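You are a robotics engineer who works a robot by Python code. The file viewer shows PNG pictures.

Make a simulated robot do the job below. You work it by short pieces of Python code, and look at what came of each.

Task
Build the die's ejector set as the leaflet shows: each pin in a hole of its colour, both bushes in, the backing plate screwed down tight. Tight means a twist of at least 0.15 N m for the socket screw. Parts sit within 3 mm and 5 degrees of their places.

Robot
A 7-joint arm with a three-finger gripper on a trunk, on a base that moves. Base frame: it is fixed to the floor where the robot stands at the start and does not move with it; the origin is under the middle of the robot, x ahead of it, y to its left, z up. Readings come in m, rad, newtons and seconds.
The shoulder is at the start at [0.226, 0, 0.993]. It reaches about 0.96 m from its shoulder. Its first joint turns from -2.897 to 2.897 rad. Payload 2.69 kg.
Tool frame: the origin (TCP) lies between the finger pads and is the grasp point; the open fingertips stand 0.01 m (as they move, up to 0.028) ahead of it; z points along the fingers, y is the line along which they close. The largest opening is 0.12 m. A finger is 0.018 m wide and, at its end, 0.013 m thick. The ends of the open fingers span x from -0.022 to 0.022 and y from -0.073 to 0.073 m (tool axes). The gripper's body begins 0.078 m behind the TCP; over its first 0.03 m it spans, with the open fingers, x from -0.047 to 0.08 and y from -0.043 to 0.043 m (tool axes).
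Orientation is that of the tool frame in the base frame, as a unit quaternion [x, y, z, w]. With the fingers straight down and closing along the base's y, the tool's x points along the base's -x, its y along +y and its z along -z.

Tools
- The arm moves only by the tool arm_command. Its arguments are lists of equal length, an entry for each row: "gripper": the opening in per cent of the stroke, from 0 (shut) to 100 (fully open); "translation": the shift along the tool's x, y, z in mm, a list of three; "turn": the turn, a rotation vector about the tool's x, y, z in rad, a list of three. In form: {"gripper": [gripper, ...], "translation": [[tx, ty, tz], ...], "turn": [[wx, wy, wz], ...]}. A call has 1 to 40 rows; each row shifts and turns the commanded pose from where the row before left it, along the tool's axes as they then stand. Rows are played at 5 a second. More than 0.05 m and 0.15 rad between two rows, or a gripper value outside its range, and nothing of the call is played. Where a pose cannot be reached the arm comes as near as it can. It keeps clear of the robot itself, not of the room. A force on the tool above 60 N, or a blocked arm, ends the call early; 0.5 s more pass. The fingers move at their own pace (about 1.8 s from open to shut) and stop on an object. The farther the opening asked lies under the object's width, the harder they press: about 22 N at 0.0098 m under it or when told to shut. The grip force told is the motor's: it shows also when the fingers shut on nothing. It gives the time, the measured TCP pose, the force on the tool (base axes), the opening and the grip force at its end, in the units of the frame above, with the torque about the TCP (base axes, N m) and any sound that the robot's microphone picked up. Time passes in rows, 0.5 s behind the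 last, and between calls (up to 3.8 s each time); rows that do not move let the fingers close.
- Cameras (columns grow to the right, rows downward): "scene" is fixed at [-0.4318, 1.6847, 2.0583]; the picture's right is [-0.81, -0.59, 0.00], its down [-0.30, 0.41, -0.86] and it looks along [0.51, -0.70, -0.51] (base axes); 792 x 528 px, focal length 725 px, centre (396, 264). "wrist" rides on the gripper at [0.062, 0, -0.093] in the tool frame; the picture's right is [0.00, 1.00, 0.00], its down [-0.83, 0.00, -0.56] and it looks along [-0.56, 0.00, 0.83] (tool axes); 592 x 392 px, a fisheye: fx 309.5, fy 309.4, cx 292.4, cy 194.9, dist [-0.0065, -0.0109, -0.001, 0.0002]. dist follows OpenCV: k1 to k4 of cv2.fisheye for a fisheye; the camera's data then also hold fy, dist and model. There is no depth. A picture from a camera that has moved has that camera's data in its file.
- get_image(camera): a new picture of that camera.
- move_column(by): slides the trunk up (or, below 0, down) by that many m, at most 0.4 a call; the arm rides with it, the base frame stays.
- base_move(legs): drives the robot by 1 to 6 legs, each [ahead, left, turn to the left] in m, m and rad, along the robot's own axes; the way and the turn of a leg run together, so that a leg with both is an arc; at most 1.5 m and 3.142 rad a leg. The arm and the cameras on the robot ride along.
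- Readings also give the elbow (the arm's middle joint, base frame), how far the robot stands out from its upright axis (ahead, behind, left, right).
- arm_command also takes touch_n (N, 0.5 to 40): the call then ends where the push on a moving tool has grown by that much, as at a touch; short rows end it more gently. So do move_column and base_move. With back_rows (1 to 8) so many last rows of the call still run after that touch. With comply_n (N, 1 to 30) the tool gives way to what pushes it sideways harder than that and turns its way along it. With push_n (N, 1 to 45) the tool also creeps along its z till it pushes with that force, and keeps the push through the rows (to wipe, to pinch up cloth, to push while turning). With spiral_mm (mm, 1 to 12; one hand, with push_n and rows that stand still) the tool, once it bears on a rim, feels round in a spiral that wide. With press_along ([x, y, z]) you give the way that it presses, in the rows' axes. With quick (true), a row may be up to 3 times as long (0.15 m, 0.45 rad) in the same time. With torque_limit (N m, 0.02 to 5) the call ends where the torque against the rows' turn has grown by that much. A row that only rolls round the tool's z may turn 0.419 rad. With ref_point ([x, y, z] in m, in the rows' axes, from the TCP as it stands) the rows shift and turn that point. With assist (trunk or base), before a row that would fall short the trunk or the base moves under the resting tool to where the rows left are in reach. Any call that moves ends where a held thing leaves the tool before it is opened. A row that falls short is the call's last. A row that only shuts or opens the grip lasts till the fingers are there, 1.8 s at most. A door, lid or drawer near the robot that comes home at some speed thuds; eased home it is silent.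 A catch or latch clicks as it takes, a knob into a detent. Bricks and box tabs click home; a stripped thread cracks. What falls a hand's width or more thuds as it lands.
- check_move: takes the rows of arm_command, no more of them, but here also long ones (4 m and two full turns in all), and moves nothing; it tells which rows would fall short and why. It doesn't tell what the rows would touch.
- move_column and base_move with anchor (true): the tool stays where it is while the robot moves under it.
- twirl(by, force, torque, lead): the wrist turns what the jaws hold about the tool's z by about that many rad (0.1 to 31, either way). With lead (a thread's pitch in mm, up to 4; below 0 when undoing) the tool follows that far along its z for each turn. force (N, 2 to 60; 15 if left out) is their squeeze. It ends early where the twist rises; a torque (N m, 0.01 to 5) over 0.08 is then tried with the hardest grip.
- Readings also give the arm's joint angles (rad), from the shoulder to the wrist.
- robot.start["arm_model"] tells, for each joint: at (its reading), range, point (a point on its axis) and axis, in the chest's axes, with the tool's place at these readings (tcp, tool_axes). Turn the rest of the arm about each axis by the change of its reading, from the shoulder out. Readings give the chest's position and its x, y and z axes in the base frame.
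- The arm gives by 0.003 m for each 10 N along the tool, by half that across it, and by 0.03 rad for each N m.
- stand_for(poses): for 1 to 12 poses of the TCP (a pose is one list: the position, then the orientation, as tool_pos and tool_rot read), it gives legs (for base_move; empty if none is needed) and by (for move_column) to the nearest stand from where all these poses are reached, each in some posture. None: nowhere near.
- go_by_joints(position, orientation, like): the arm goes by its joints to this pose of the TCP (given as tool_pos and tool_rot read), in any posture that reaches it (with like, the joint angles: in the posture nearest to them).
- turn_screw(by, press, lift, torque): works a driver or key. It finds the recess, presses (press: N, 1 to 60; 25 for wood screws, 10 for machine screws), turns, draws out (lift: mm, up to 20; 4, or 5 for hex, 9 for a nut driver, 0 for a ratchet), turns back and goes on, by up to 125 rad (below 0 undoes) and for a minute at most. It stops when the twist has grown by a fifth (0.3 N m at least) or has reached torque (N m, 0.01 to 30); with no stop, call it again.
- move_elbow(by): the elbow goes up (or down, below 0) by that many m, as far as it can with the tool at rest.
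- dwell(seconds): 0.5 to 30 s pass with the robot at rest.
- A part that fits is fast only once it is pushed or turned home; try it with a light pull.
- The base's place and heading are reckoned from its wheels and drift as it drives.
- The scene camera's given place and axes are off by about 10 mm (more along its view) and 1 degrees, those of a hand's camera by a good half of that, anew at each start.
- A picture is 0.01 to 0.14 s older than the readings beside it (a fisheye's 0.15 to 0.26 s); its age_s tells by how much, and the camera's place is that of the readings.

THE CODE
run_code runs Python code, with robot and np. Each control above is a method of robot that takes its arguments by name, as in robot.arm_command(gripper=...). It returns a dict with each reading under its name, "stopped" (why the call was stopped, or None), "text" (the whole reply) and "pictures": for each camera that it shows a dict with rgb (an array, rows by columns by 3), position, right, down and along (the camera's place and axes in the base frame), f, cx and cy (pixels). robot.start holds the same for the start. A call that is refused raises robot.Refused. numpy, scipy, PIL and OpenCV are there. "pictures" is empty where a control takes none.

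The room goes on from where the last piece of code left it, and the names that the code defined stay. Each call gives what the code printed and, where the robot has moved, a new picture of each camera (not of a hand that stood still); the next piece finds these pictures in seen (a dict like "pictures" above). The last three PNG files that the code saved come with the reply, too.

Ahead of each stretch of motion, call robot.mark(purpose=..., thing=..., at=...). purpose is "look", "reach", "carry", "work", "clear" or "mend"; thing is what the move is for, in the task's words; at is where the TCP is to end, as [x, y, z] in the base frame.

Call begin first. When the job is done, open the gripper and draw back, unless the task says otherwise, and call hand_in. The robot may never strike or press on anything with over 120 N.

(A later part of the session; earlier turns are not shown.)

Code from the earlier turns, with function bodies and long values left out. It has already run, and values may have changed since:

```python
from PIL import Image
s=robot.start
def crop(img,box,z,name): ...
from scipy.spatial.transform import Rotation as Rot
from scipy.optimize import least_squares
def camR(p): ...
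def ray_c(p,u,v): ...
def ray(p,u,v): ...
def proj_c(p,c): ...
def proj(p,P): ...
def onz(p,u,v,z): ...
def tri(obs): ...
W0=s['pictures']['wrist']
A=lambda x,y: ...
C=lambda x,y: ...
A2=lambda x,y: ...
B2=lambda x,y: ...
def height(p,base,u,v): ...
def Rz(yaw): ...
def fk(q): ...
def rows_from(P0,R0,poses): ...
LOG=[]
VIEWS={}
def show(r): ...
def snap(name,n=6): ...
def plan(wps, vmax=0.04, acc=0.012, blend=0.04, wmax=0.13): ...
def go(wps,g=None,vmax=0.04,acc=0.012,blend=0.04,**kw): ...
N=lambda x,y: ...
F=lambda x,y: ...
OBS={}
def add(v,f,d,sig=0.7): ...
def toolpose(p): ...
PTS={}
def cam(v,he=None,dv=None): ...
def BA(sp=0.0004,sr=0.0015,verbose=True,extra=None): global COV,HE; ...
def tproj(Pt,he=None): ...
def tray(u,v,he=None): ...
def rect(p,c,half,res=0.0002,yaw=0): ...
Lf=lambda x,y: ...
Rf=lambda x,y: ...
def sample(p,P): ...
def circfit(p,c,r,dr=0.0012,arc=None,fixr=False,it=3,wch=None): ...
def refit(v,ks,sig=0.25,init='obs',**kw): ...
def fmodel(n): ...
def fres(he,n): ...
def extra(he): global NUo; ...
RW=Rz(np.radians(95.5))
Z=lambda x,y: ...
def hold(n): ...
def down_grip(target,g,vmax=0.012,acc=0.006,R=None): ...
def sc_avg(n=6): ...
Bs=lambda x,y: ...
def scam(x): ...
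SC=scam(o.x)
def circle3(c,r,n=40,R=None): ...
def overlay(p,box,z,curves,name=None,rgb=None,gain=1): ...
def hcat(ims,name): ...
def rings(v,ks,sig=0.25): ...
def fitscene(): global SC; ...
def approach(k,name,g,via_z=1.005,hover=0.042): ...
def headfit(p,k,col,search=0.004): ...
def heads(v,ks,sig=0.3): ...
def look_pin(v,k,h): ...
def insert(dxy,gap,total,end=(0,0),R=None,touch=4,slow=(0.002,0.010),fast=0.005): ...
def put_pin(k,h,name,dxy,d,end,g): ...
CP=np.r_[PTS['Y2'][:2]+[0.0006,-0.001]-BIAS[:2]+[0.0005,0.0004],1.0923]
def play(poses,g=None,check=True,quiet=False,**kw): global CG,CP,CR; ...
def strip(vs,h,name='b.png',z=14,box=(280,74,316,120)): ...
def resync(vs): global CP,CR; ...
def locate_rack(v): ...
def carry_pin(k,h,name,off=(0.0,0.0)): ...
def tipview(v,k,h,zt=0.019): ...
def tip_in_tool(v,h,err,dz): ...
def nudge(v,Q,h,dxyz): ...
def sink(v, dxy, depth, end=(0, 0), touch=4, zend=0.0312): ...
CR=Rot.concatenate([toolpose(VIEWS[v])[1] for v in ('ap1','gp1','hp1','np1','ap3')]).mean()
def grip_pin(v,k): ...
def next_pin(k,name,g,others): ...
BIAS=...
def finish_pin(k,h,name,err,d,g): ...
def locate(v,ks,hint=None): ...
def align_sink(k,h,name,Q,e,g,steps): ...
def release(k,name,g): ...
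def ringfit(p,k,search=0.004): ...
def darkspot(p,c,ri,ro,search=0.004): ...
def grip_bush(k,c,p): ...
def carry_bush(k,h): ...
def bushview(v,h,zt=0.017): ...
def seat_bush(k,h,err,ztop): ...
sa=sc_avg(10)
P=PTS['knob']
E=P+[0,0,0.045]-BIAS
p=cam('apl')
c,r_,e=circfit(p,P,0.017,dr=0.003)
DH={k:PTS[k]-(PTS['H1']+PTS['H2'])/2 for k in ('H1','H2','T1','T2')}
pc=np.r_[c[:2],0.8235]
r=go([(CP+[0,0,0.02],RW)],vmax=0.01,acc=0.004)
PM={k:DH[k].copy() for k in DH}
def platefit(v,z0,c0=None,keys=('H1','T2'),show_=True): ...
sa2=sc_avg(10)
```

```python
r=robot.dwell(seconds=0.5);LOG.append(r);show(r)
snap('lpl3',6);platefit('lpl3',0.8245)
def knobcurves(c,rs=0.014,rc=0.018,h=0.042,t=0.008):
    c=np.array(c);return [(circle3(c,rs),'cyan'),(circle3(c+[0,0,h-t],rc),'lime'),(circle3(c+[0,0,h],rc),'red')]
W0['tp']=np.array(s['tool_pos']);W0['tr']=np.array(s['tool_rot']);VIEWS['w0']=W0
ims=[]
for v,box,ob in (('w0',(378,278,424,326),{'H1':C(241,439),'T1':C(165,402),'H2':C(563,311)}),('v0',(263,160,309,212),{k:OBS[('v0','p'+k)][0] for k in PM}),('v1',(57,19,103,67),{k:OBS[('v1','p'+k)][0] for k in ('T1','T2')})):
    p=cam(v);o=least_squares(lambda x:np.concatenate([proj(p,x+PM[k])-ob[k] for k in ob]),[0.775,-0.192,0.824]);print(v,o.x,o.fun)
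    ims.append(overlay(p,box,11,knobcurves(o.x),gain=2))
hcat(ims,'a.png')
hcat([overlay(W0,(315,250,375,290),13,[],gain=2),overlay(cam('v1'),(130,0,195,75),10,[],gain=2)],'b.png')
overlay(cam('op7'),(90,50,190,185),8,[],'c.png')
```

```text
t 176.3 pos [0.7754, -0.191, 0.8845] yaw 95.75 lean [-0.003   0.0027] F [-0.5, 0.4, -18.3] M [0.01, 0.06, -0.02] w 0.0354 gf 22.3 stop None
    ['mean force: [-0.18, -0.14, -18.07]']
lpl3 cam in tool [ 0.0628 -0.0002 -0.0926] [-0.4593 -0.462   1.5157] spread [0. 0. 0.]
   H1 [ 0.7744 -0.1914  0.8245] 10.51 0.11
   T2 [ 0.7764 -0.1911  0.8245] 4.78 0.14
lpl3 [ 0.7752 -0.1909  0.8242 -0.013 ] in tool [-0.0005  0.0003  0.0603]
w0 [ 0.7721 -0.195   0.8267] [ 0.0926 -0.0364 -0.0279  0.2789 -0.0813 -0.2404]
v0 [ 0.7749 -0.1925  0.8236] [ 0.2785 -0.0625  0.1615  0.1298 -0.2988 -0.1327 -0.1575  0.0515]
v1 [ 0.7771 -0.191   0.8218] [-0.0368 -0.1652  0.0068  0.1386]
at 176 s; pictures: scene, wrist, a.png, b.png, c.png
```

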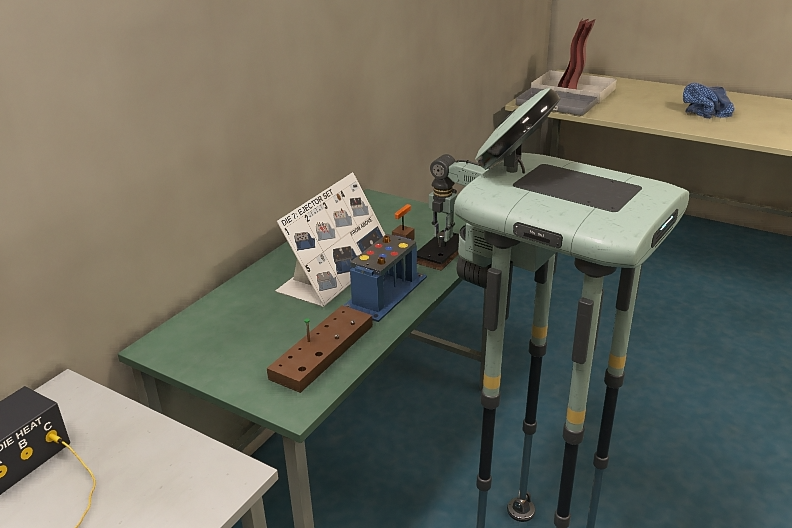

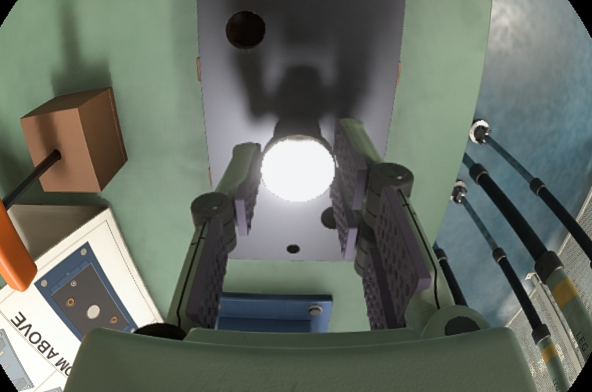

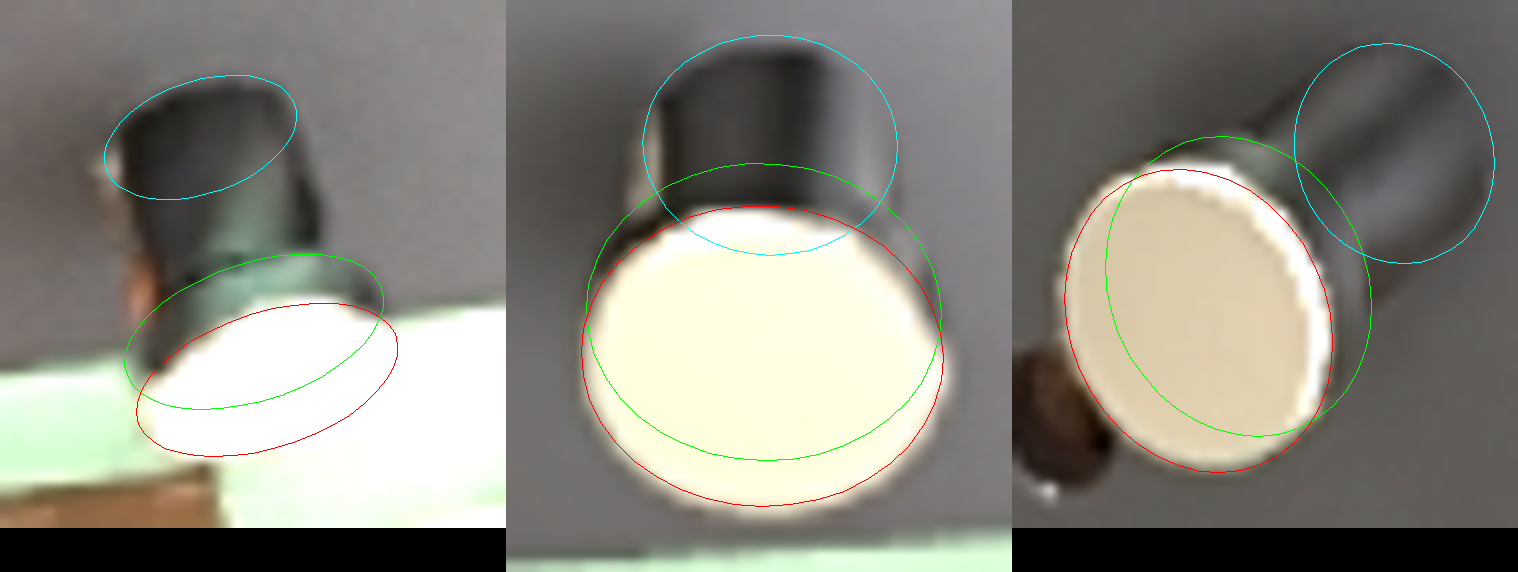

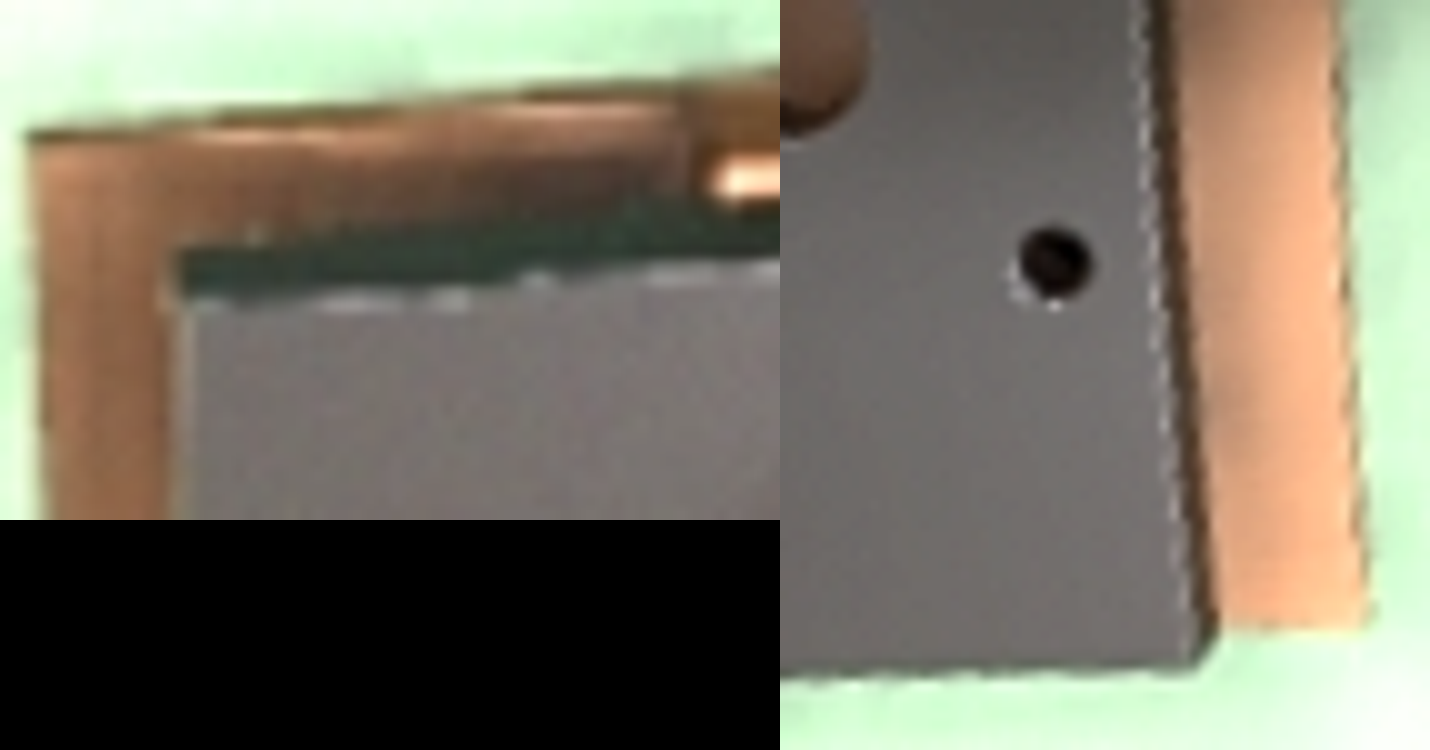

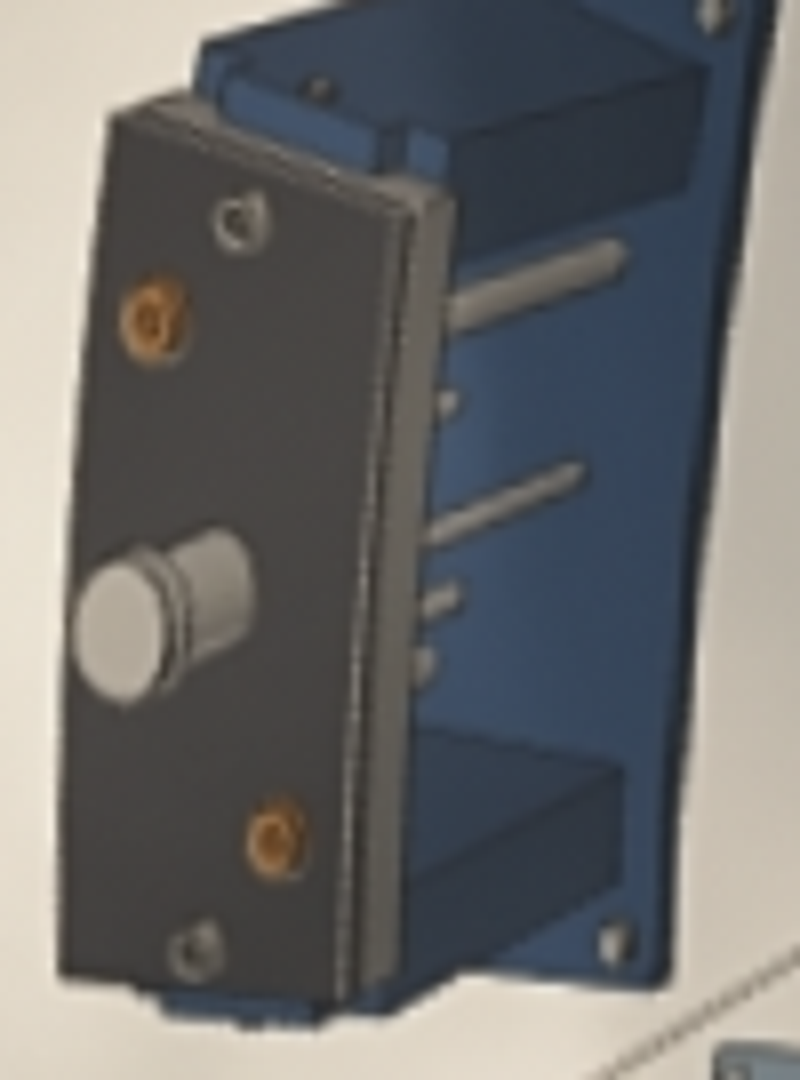

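```python
for w,ob in ((0.0551,[((146+370/4-.5,582/4-.5),.0087),((146+850/4-.5,485/4-.5),.0217),((146+830/4-.5,678/4-.5),-.0043)]),(0.0124,[((196+526/6-.5,60+507/6-.5),.0087),((196+695/6-.5,60+357/6-.5),.0217)])):
    for uv,X in ob:
        a,d=tray(*uv);print(w,a+d*(X-a[0])/d[0])
robot.mark(purpose='mend',thing='backing plate',at=[0.775,-0.191,0.829])
r=play([(CP+[0,0,-0.003],CR),(CP+[0,0,-0.006],CR),(CP+[0,0,-0.006],CR)],[0,0,100])
snap('wpl',8);x=platefit('wpl',0.8243)
p=cam('wpl');Image.fromarray(rect(p,x[:3],(0.075,0.125),0.0002,yaw=np.radians(5.42)+x[3])).save('a.png')
```

```text
0.0551 [ 0.0087 -0.0282  0.0267]
0.0551 [0.0217 0.028  0.0268]
0.0551 [-0.0043  0.0283  0.0271]
0.0124 [ 0.0087 -0.0066  0.0276]
0.0124 [0.0217 0.0063 0.0273]
t 178.0 pos [0.7752, -0.1911, 0.8845] yaw 95.68 lean [0. 0.] F [0.2, -0.6, -0.1] M [0.0, -0.02, -0.05] w 0.1199 gf 0.0 stop None
    ["joints allow a turn about the tool's z of: [4.014, -1.396]"]
    meas-cmd mm [ 2.5  2.2 -0.5] mrad [-0.  -0.   3.1]
wpl cam in tool [ 0.0628 -0.0004 -0.0925] [-0.4609 -0.4623  1.5144] spread [0. 0. 0.]
   H1 [ 0.7744 -0.1913  0.8243] 10.53 0.14
   T2 [ 0.7765 -0.1908  0.8243] 4.70 0.18
wpl [ 0.7752 -0.1909  0.8243 -0.0137] in tool [-0.0007  0.0002  0.0602]
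at 178 s; pictures: scene, wrist, a.png
```

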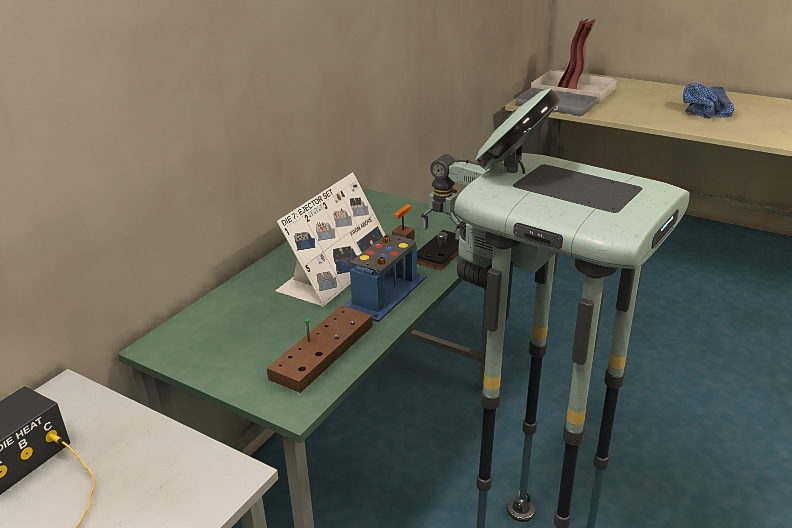

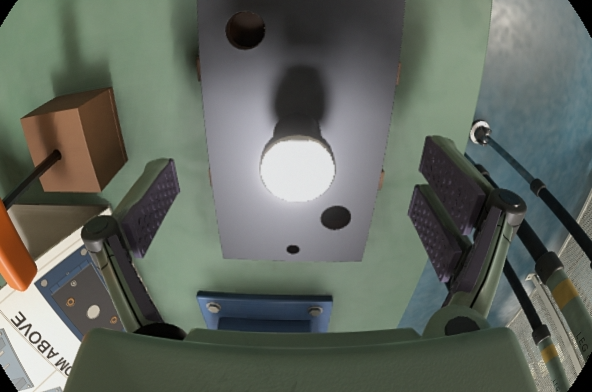

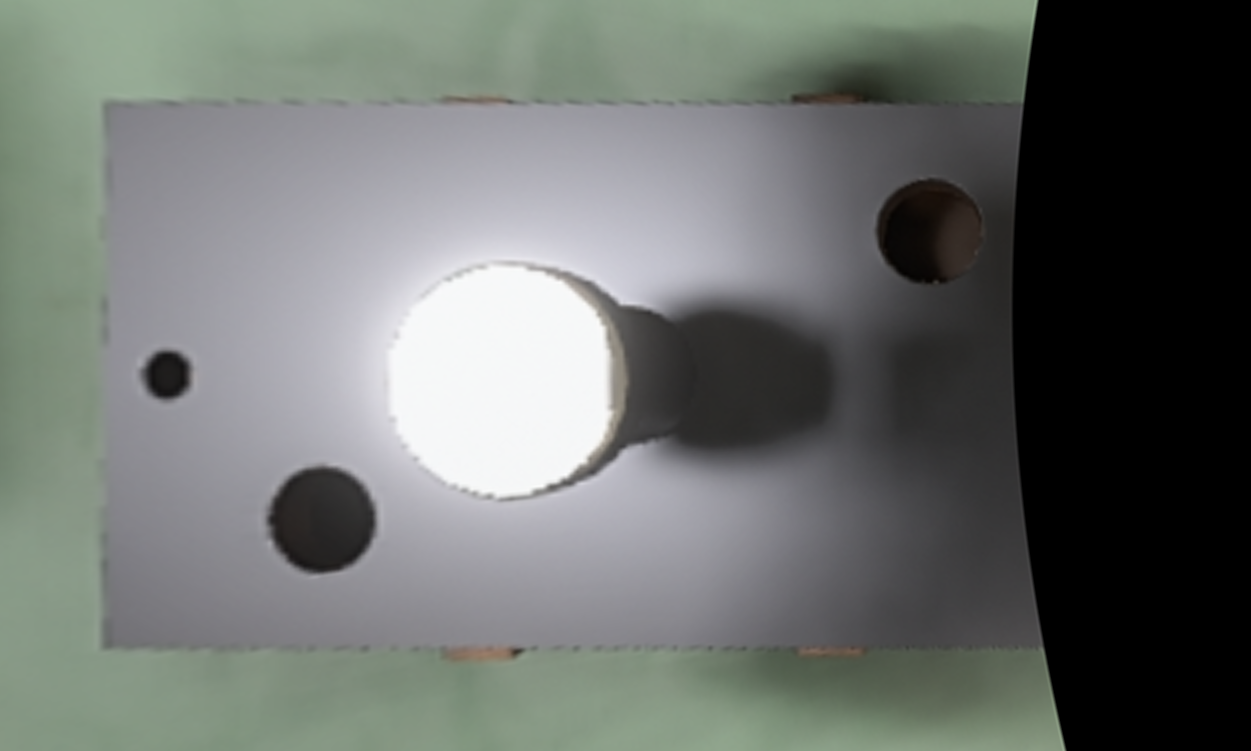

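```python
RP=Rot.from_euler('z',np.radians(-1.05))*RW
robot.mark(purpose='reach',thing='backing plate',at=[0.775,-0.191,0.830])
ps=plan([(CP+[-0.0002,0.0002,-0.0546],RP)],vmax=0.016,acc=0.005)
r=play(ps+[ps[-1]]*3,[100]*(len(ps)+1)+[0,0])
snap('gpl2',6);x=platefit('gpl2',0.8243)
robot.mark(purpose='carry',thing='backing plate',at=[0.7738,0.1389,0.965])
ps=plan([(CP+[0,0,0.016],RP)],vmax=0.008,acc=0.003)
r=play(ps+[ps[-1]]*3)
snap('lpl4',6);x=platefit('lpl4',0.834)
hcat([overlay(cam(v),(100,0,500,330),2,[],gain=1.3) for v in ('gpl2','lpl4')],'a.png')
```

```text
t 180.7 pos [0.7749, -0.1927, 0.8286] yaw 94.87 lean [-0.0014 -0.0015] F [-1.1, 0.4, 0.7] M [0.07, -0.55, -0.02] w 0.1101 gf 22.3 stop None
    ['mean force: [-0.48, 0.02, 0.4]', "joints allow a turn about the tool's z of: [4.538, -1.396]"]
    meas-cmd mm [ 2.4  0.4 -1.8] mrad [-1.5  1.4  7.3]
gpl2 cam in tool [ 0.0604 -0.0002 -0.0928] [-0.462  -0.4635  1.5187] spread [0. 0. 0.]
   H1 [ 0.774  -0.1921  0.8243] 10.38 0.11
   T2 [ 0.7763 -0.1928  0.8243] 4.63 0.16
gpl2 [ 0.775  -0.1915  0.8234 -0.0134] in tool [-0.0004 -0.      0.0054]
t 183.2 pos [0.7748, -0.1925, 0.8457] yaw 94.87 lean [-0.0015  0.0014] F [-1.1, 0.3, -19.4] M [-0.01, -0.03, -0.01] w 0.1101 gf 21.4 stop None
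    ['mean force: [-0.18, -0.21, -19.46]', "joints allow a turn about the tool's z of: [4.538, -1.396]"]
    meas-cmd mm [ 2.3  0.6 -0.7] mrad [1.4 1.5 7.3]
lpl4 cam in tool [ 0.0627 -0.0011 -0.0918] [-0.4621 -0.4625  1.519 ] spread [0. 0. 0.]
   H1 [ 0.776  -0.1923  0.834 ] 10.97 0.12
   T2 [ 0.7758 -0.184   0.834 ] 4.96 0.19
lpl4 [ 0.7754 -0.1925  0.8398 -0.0131] in tool [-0.0003  0.      0.0056]
at 183 s; pictures: scene, wrist, a.png
```

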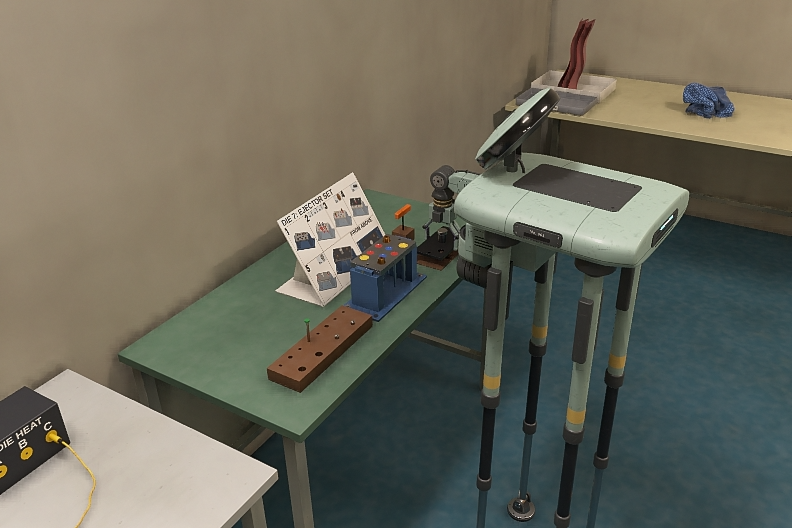

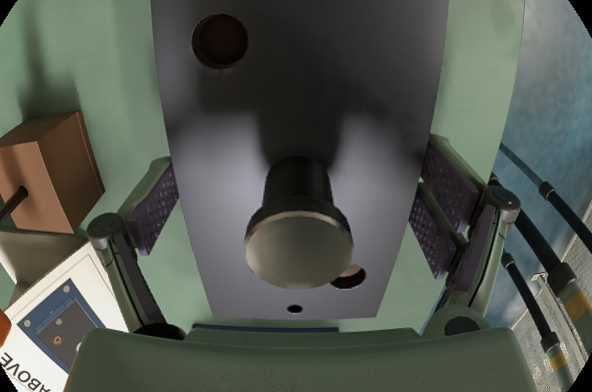

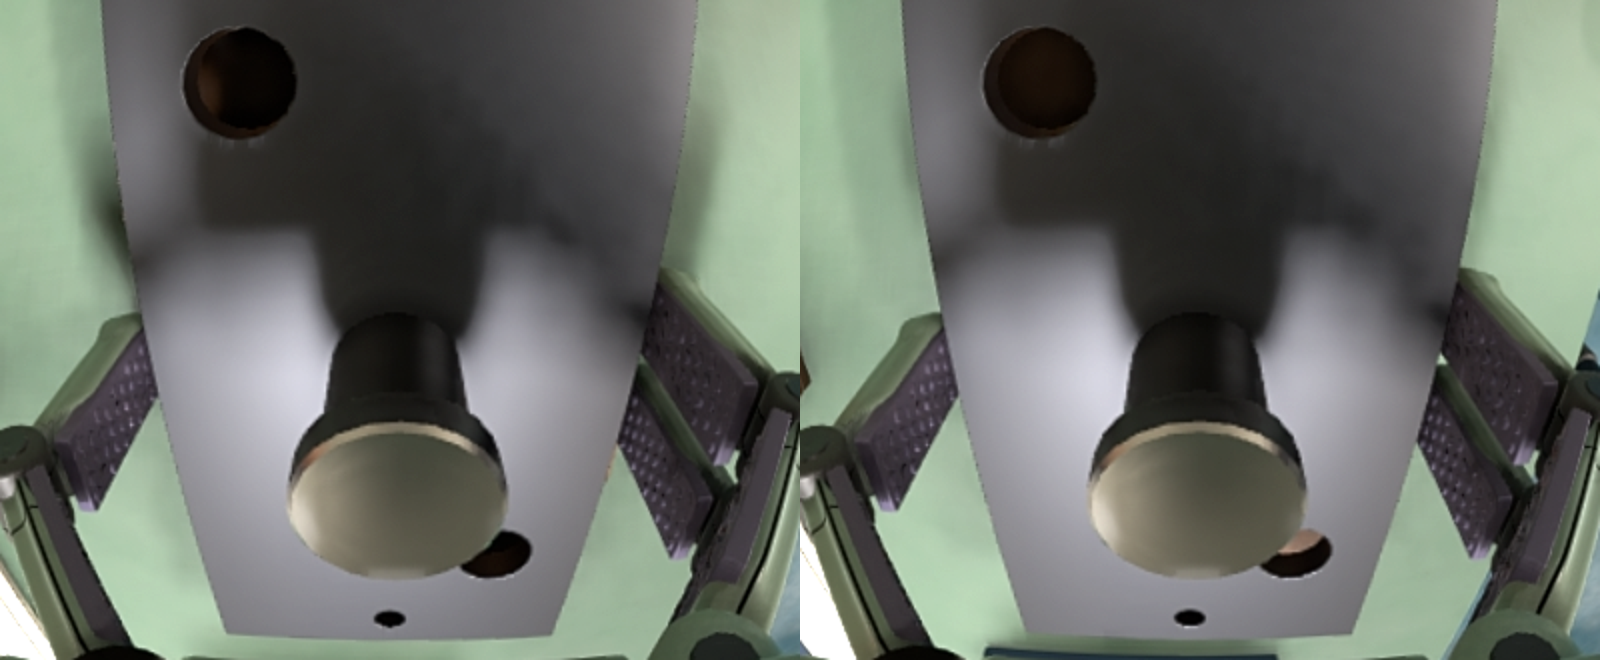

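```python
DC=(PTS['H1']+PTS['H2'])/2
RP2=Rot.from_euler('z',0.0115)*RP
E=np.r_[DC[:2]+[0,-0.0003],0.986]-BIAS
ps=plan([(np.r_[CP[:2],1.004],RP),(np.r_[E[:2],1.004],RP2),(E,RP2)],vmax=0.026,acc=0.004,blend=[0.07,0.015])
r=play(ps+[ps[-1]])
snap('hpl',10);x=platefit('hpl',0.98,np.r_[DC[:2],cam('hpl')['T'][2]-0.0056])
p=cam('hpl');print(x[:3]-DC)
cur=[(circle3(PTS[k]+[0,0,0.0152],rr),'cyan') for k in ('H1','H2') for rr in (0.0038,0.009)]
hcat([overlay(p,(185,5,255,75),10,cur,gain=1.5),overlay(p,(315,245,385,315),10,cur,gain=1.5)],'a.png')
crop(sc_avg(),(335,205,435,295),10,'b.png')
```

```text
t 188.6 pos [0.7741, 0.1393, 0.9859] yaw 95.11 lean [-0.0027 -0.003 ] F [-0.4, -0.2, -19.8] M [0.0, -0.02, -0.02] w 0.1101 gf 21.6 stop None
    ["joints allow a turn about the tool's z of: [0.698, -2.443]"]
    meas-cmd mm [ 2.33  1.48 -1.1 ] mrad [-3.   2.7 -0.1]
hpl cam in tool [ 0.062  -0.0004 -0.0921] [-0.4636 -0.4639  1.516 ] spread [0. 0. 0.]
   H1 [0.774  0.1395 0.9802] 10.46 0.15
   T2 [0.775  0.1393 0.9802] 4.60 0.21
hpl [ 0.7744  0.1398  0.9798 -0.0061] in tool [-0.0004 -0.0002  0.006 ]
[0.0007 0.0008 0.0285]
at 189 s; pictures: scene, wrist, a.png, b.png
```

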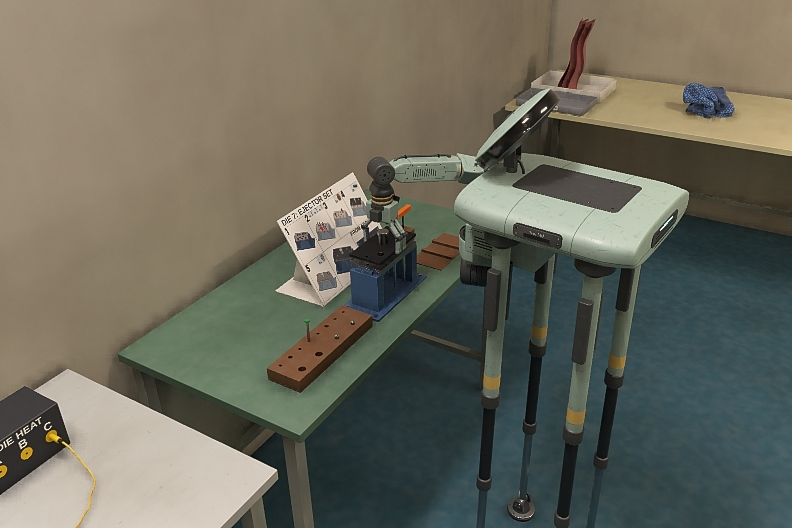

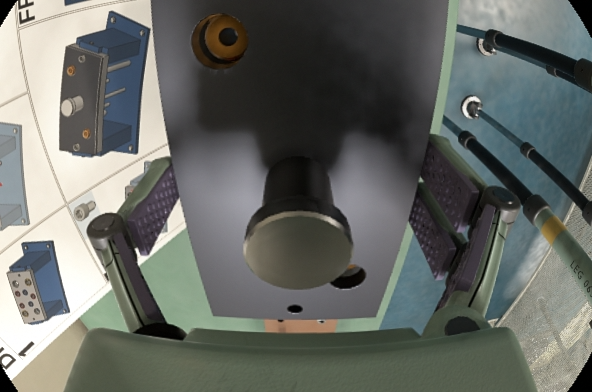

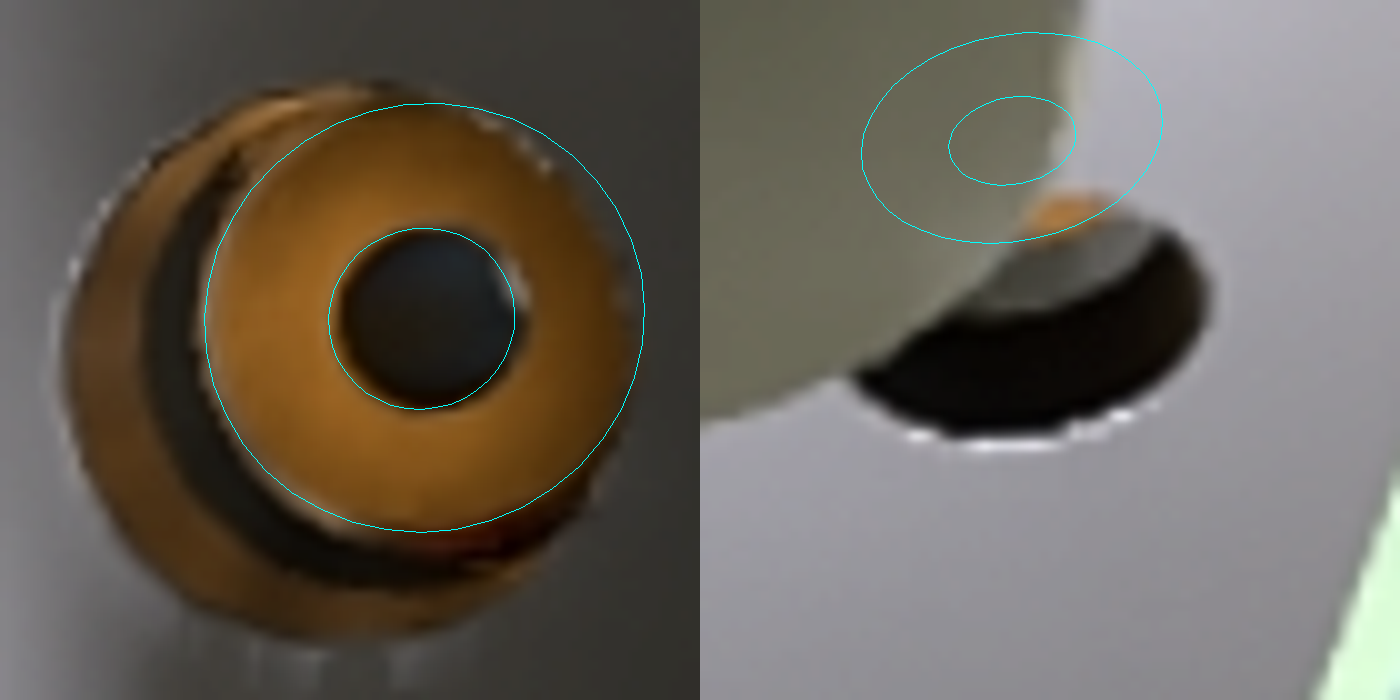

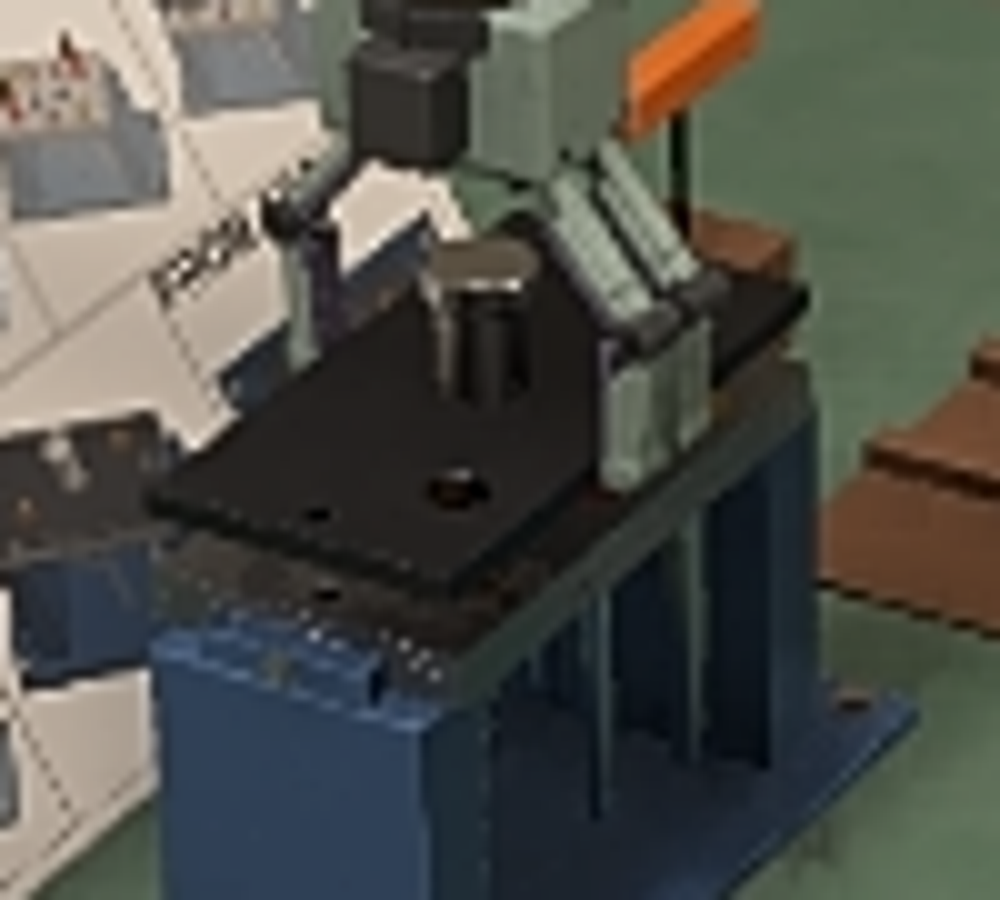

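```python
RP3=Rot.from_euler('z',0.004)*Rot.from_rotvec([0.002,-0.002,0])*RP2
P0=CP+[-0.0008,-0.0006,0]
zs=[0.0005,0.0015,0.003,0.0045,0.006,0.008,0.011,0.014,0.016,0.018,0.0195,0.021,0.0225,0.024]
r=play([(P0-[0,0,z],RP3) for z in zs],touch_n=12)
snap('spl',8);p=cam('spl');print(p['T'])
cur=[(circle3(PTS[k]+[0,0,0.0152],rr),'cyan') for k in ('H1','H2') for rr in (0.0038,0.009)]
hcat([overlay(p,(185,5,255,75),10,cur,gain=1.5),overlay(p,(315,245,385,315),10,cur,gain=1.5)],'a.png')
crop(sc_avg(),(335,205,435,295),10,'b.png')
```

```text
t 192.1 pos [0.7732, 0.139, 0.9681] yaw 95.59 lean [0.0012 0.0043] F [1.0, 0.3, -16.7] M [-0.01, -0.16, 0.01] w 0.1101 gf 21.9 stop stopped in row 14: the force on the tool changed by as much as was asked; the commanded pose now lies on the row's line, as far along as the tool got
    ["joints allow a turn about the tool's z of: [1.047, -2.443]", "stopped in row 14: the force on the tool changed by as much as was asked; the commanded pose now lies on the row's line, as far along as the tool got"]
    meas-cmd mm [2.23 1.78 0.  ] mrad [2.3 0.8 4.4]
spl cam in tool [ 0.062  -0.0017 -0.0921] [-0.461  -0.4589  1.5146] spread [0. 0. 0.]
[0.774  0.1389 0.9678]
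at 192 s; pictures: scene, wrist, a.png, b.png
```

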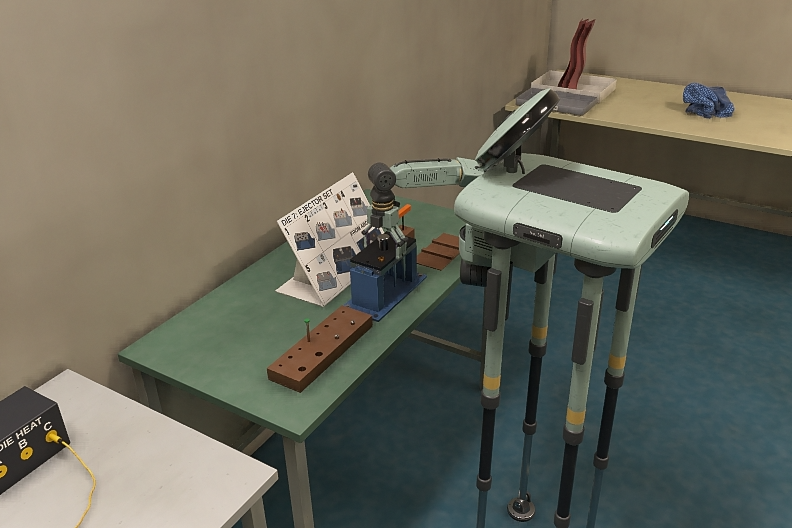

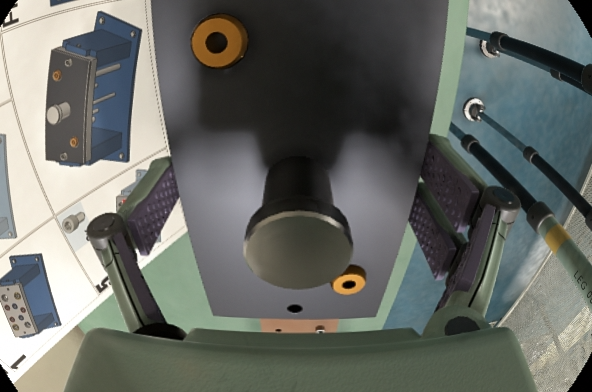

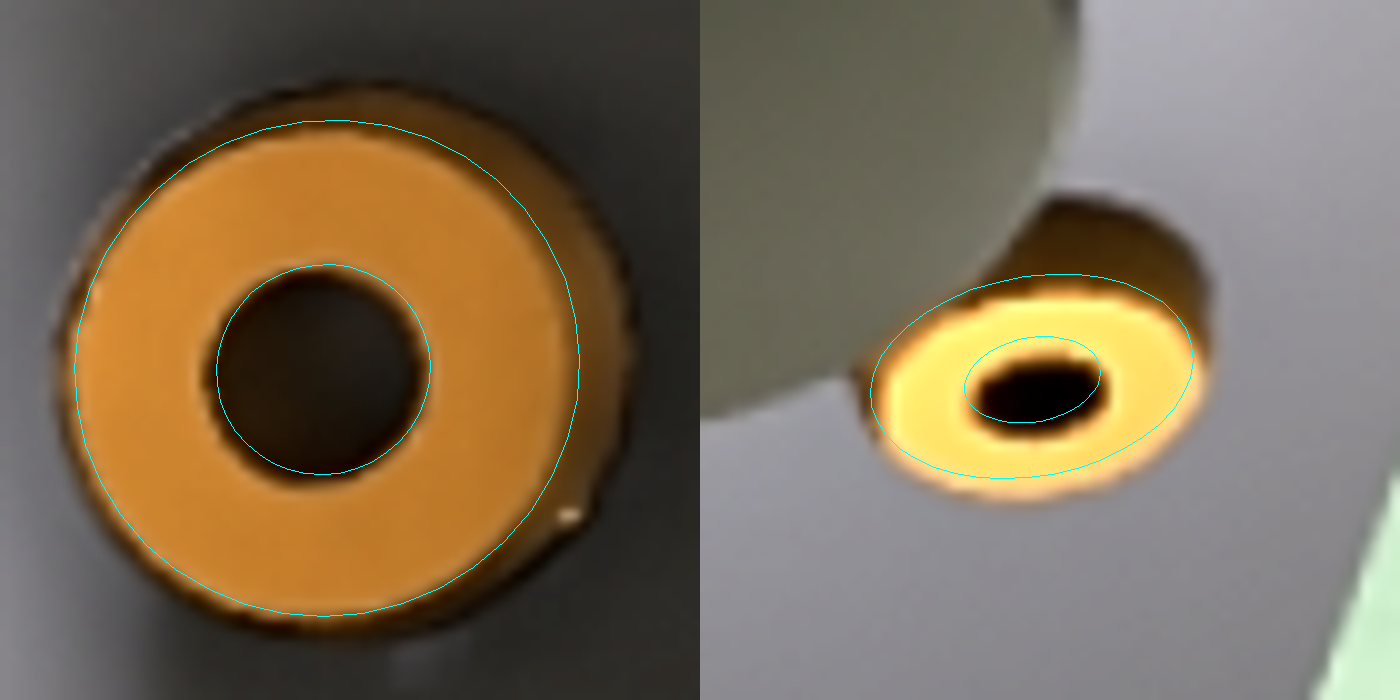

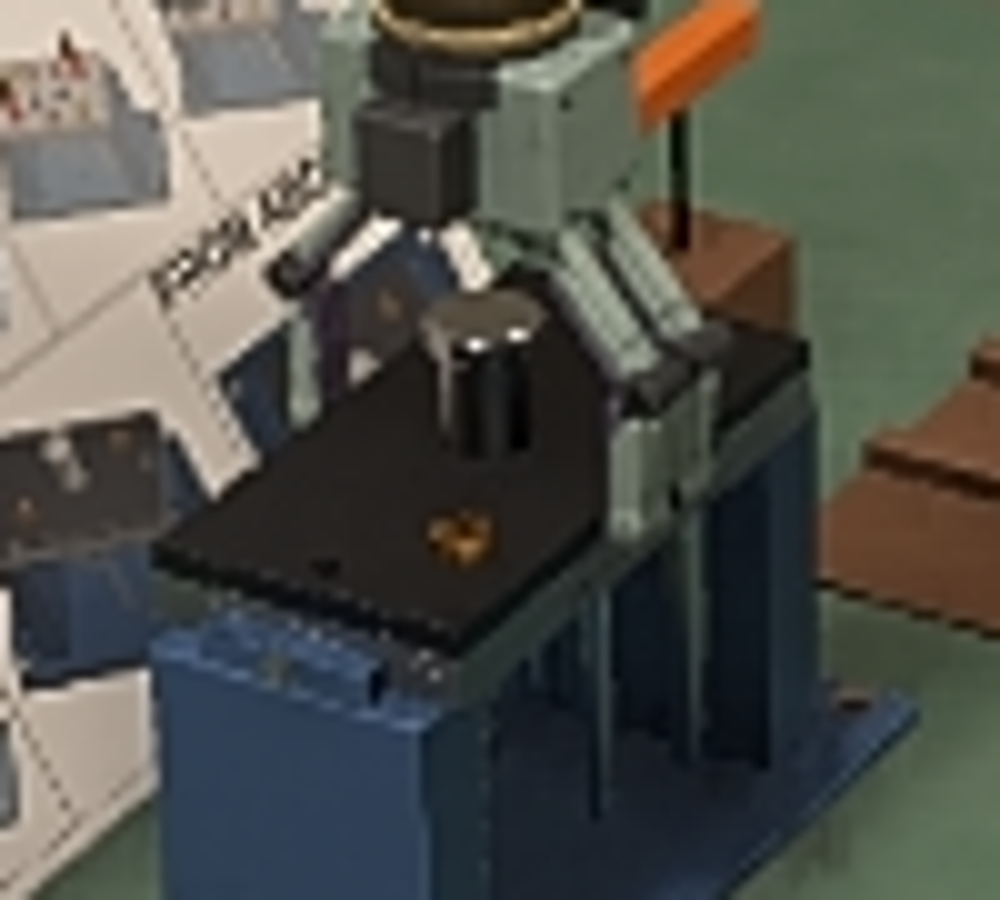

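```python
for v,k,uv in (('g0','s0',(376,161)),('ap1','s0',(386,113)),('ap2','s0',(377,45)),('ap3','s1',(379,94)),('v3','s0',None),('v3','s1',None)):
    p=cam(v);c0=onz(p,*(uv if uv else OBS[(v,k)][0]),0.847);c,r_,e=circfit(p,c0,0.0065,wch=[-1,-1,-1]);OBS[(v,k)]=(proj(p,c),0.3);print(v,k,c,r_,e)
print(tri([(cam(v),*OBS[(v,k)][0]) for v,k in OBS if k=='s0']))
robot.mark(purpose='clear',thing='backing plate',at=list(CP+[0,0,0.04]))
r=play(hold(1),100)
PTS['s0']=np.array([0.7117,0.3738,0.8472]);P=PTS['s0']
robot.mark(purpose='reach',thing='socket screw',at=list(P+[0,0,0.022]))
E=P+[0.0006,0,0.042]-BIAS
ps=plan([(np.r_[CP[:2],1.008],RW),([CP[0]-0.008,CP[1]+0.08,1.008],RW),(np.r_[E[:2],1.0],RW),(E,RW)],blend=[0.03,0.04,0.06],acc=0.009)
y0=CP[1]
r=play(ps+[ps[-1]],[100 if p_[0][1]<y0+0.03 else 23 for p_ in ps]+[23])
snap('as0',10);p=cam('as0');c,r_,e=circfit(p,P,0.0065,dr=0.002);print(c-P,r_,e,c-p['T'])
hcat([overlay(p,(268,116,328,176),12,[]),overlay(p,(268,116,328,176),12,[(circle3(c,r_),'cyan'),(circle3(c-[0,0,0.008],.0065),'lime')])],'a.png')
crop(sc_avg(),(335,205,435,295),10,'b.png')
```

```text
g0 s0 [0.712  0.3735 0.847 ] 0.0064555811659828795 0.1901556887708572
ap1 s0 [0.7121 0.3741 0.847 ] 0.006328256388063155 0.11406891090381432
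ap2 s0 [0.7117 0.3745 0.847 ] 0.006364189587118624 0.10871060026354562
ap3 s1 [0.7044 0.4545 0.847 ] 0.006325074279806997 0.1673084702263996
v3 s0 [0.7117 0.3736 0.847 ] 0.00652628622470674 0.177476026595257
v3 s1 [0.7043 0.4533 0.847 ] 0.006461042550130579 0.23315129938676324
(array([0.7113, 0.3747, 0.8449]), [array([-0.1445, -0.1094]), array([0.0943, 0.2161]), array([ 0.121 , -0.1327]), array([-0.0673,  0.1833]), array([ 0.1043, -0.0417]), array([-0.1836, -0.0627])])
t 193.5 pos [0.7729, 0.1385, 0.9679] yaw 95.59 lean [0.0012 0.0043] F [-0.2, -0.2, 0.0] M [0.01, 0.02, -0.01] w 0.12 gf 0.1 stop None
    ['mean force: [0.15, -0.16, -2.0]', "joints allow a turn about the tool's z of: [1.047, -2.443]"]
    meas-cmd mm [ 1.93  1.28 -0.2 ] mrad [2.3 0.8 4.4]
t 196.8 pos [0.7116, 0.3753, 0.8895] yaw 95.43 lean [ 0.0015 -0.0013] F [-0.6, -0.3, -0.1] M [0.01, -0.04, 0.02] w 0.027 gf 0.0 stop None
    ["joints allow a turn about the tool's z of: [2.967, -2.967]"]
    meas-cmd mm [ 1.3  2.3 -0.7] mrad [-1.3 -1.5 -1.2]
as0 cam in tool [ 0.0637 -0.0007 -0.0926] [-0.4645 -0.4617  1.5161] spread [0. 0. 0.]
[-0.0004 -0.0002  0.    ] 0.006228139830534212 0.09350858948035468 [-0.0006 -0.0009 -0.0424]
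at 197 s; pictures: scene, wrist, a.png, b.png
```

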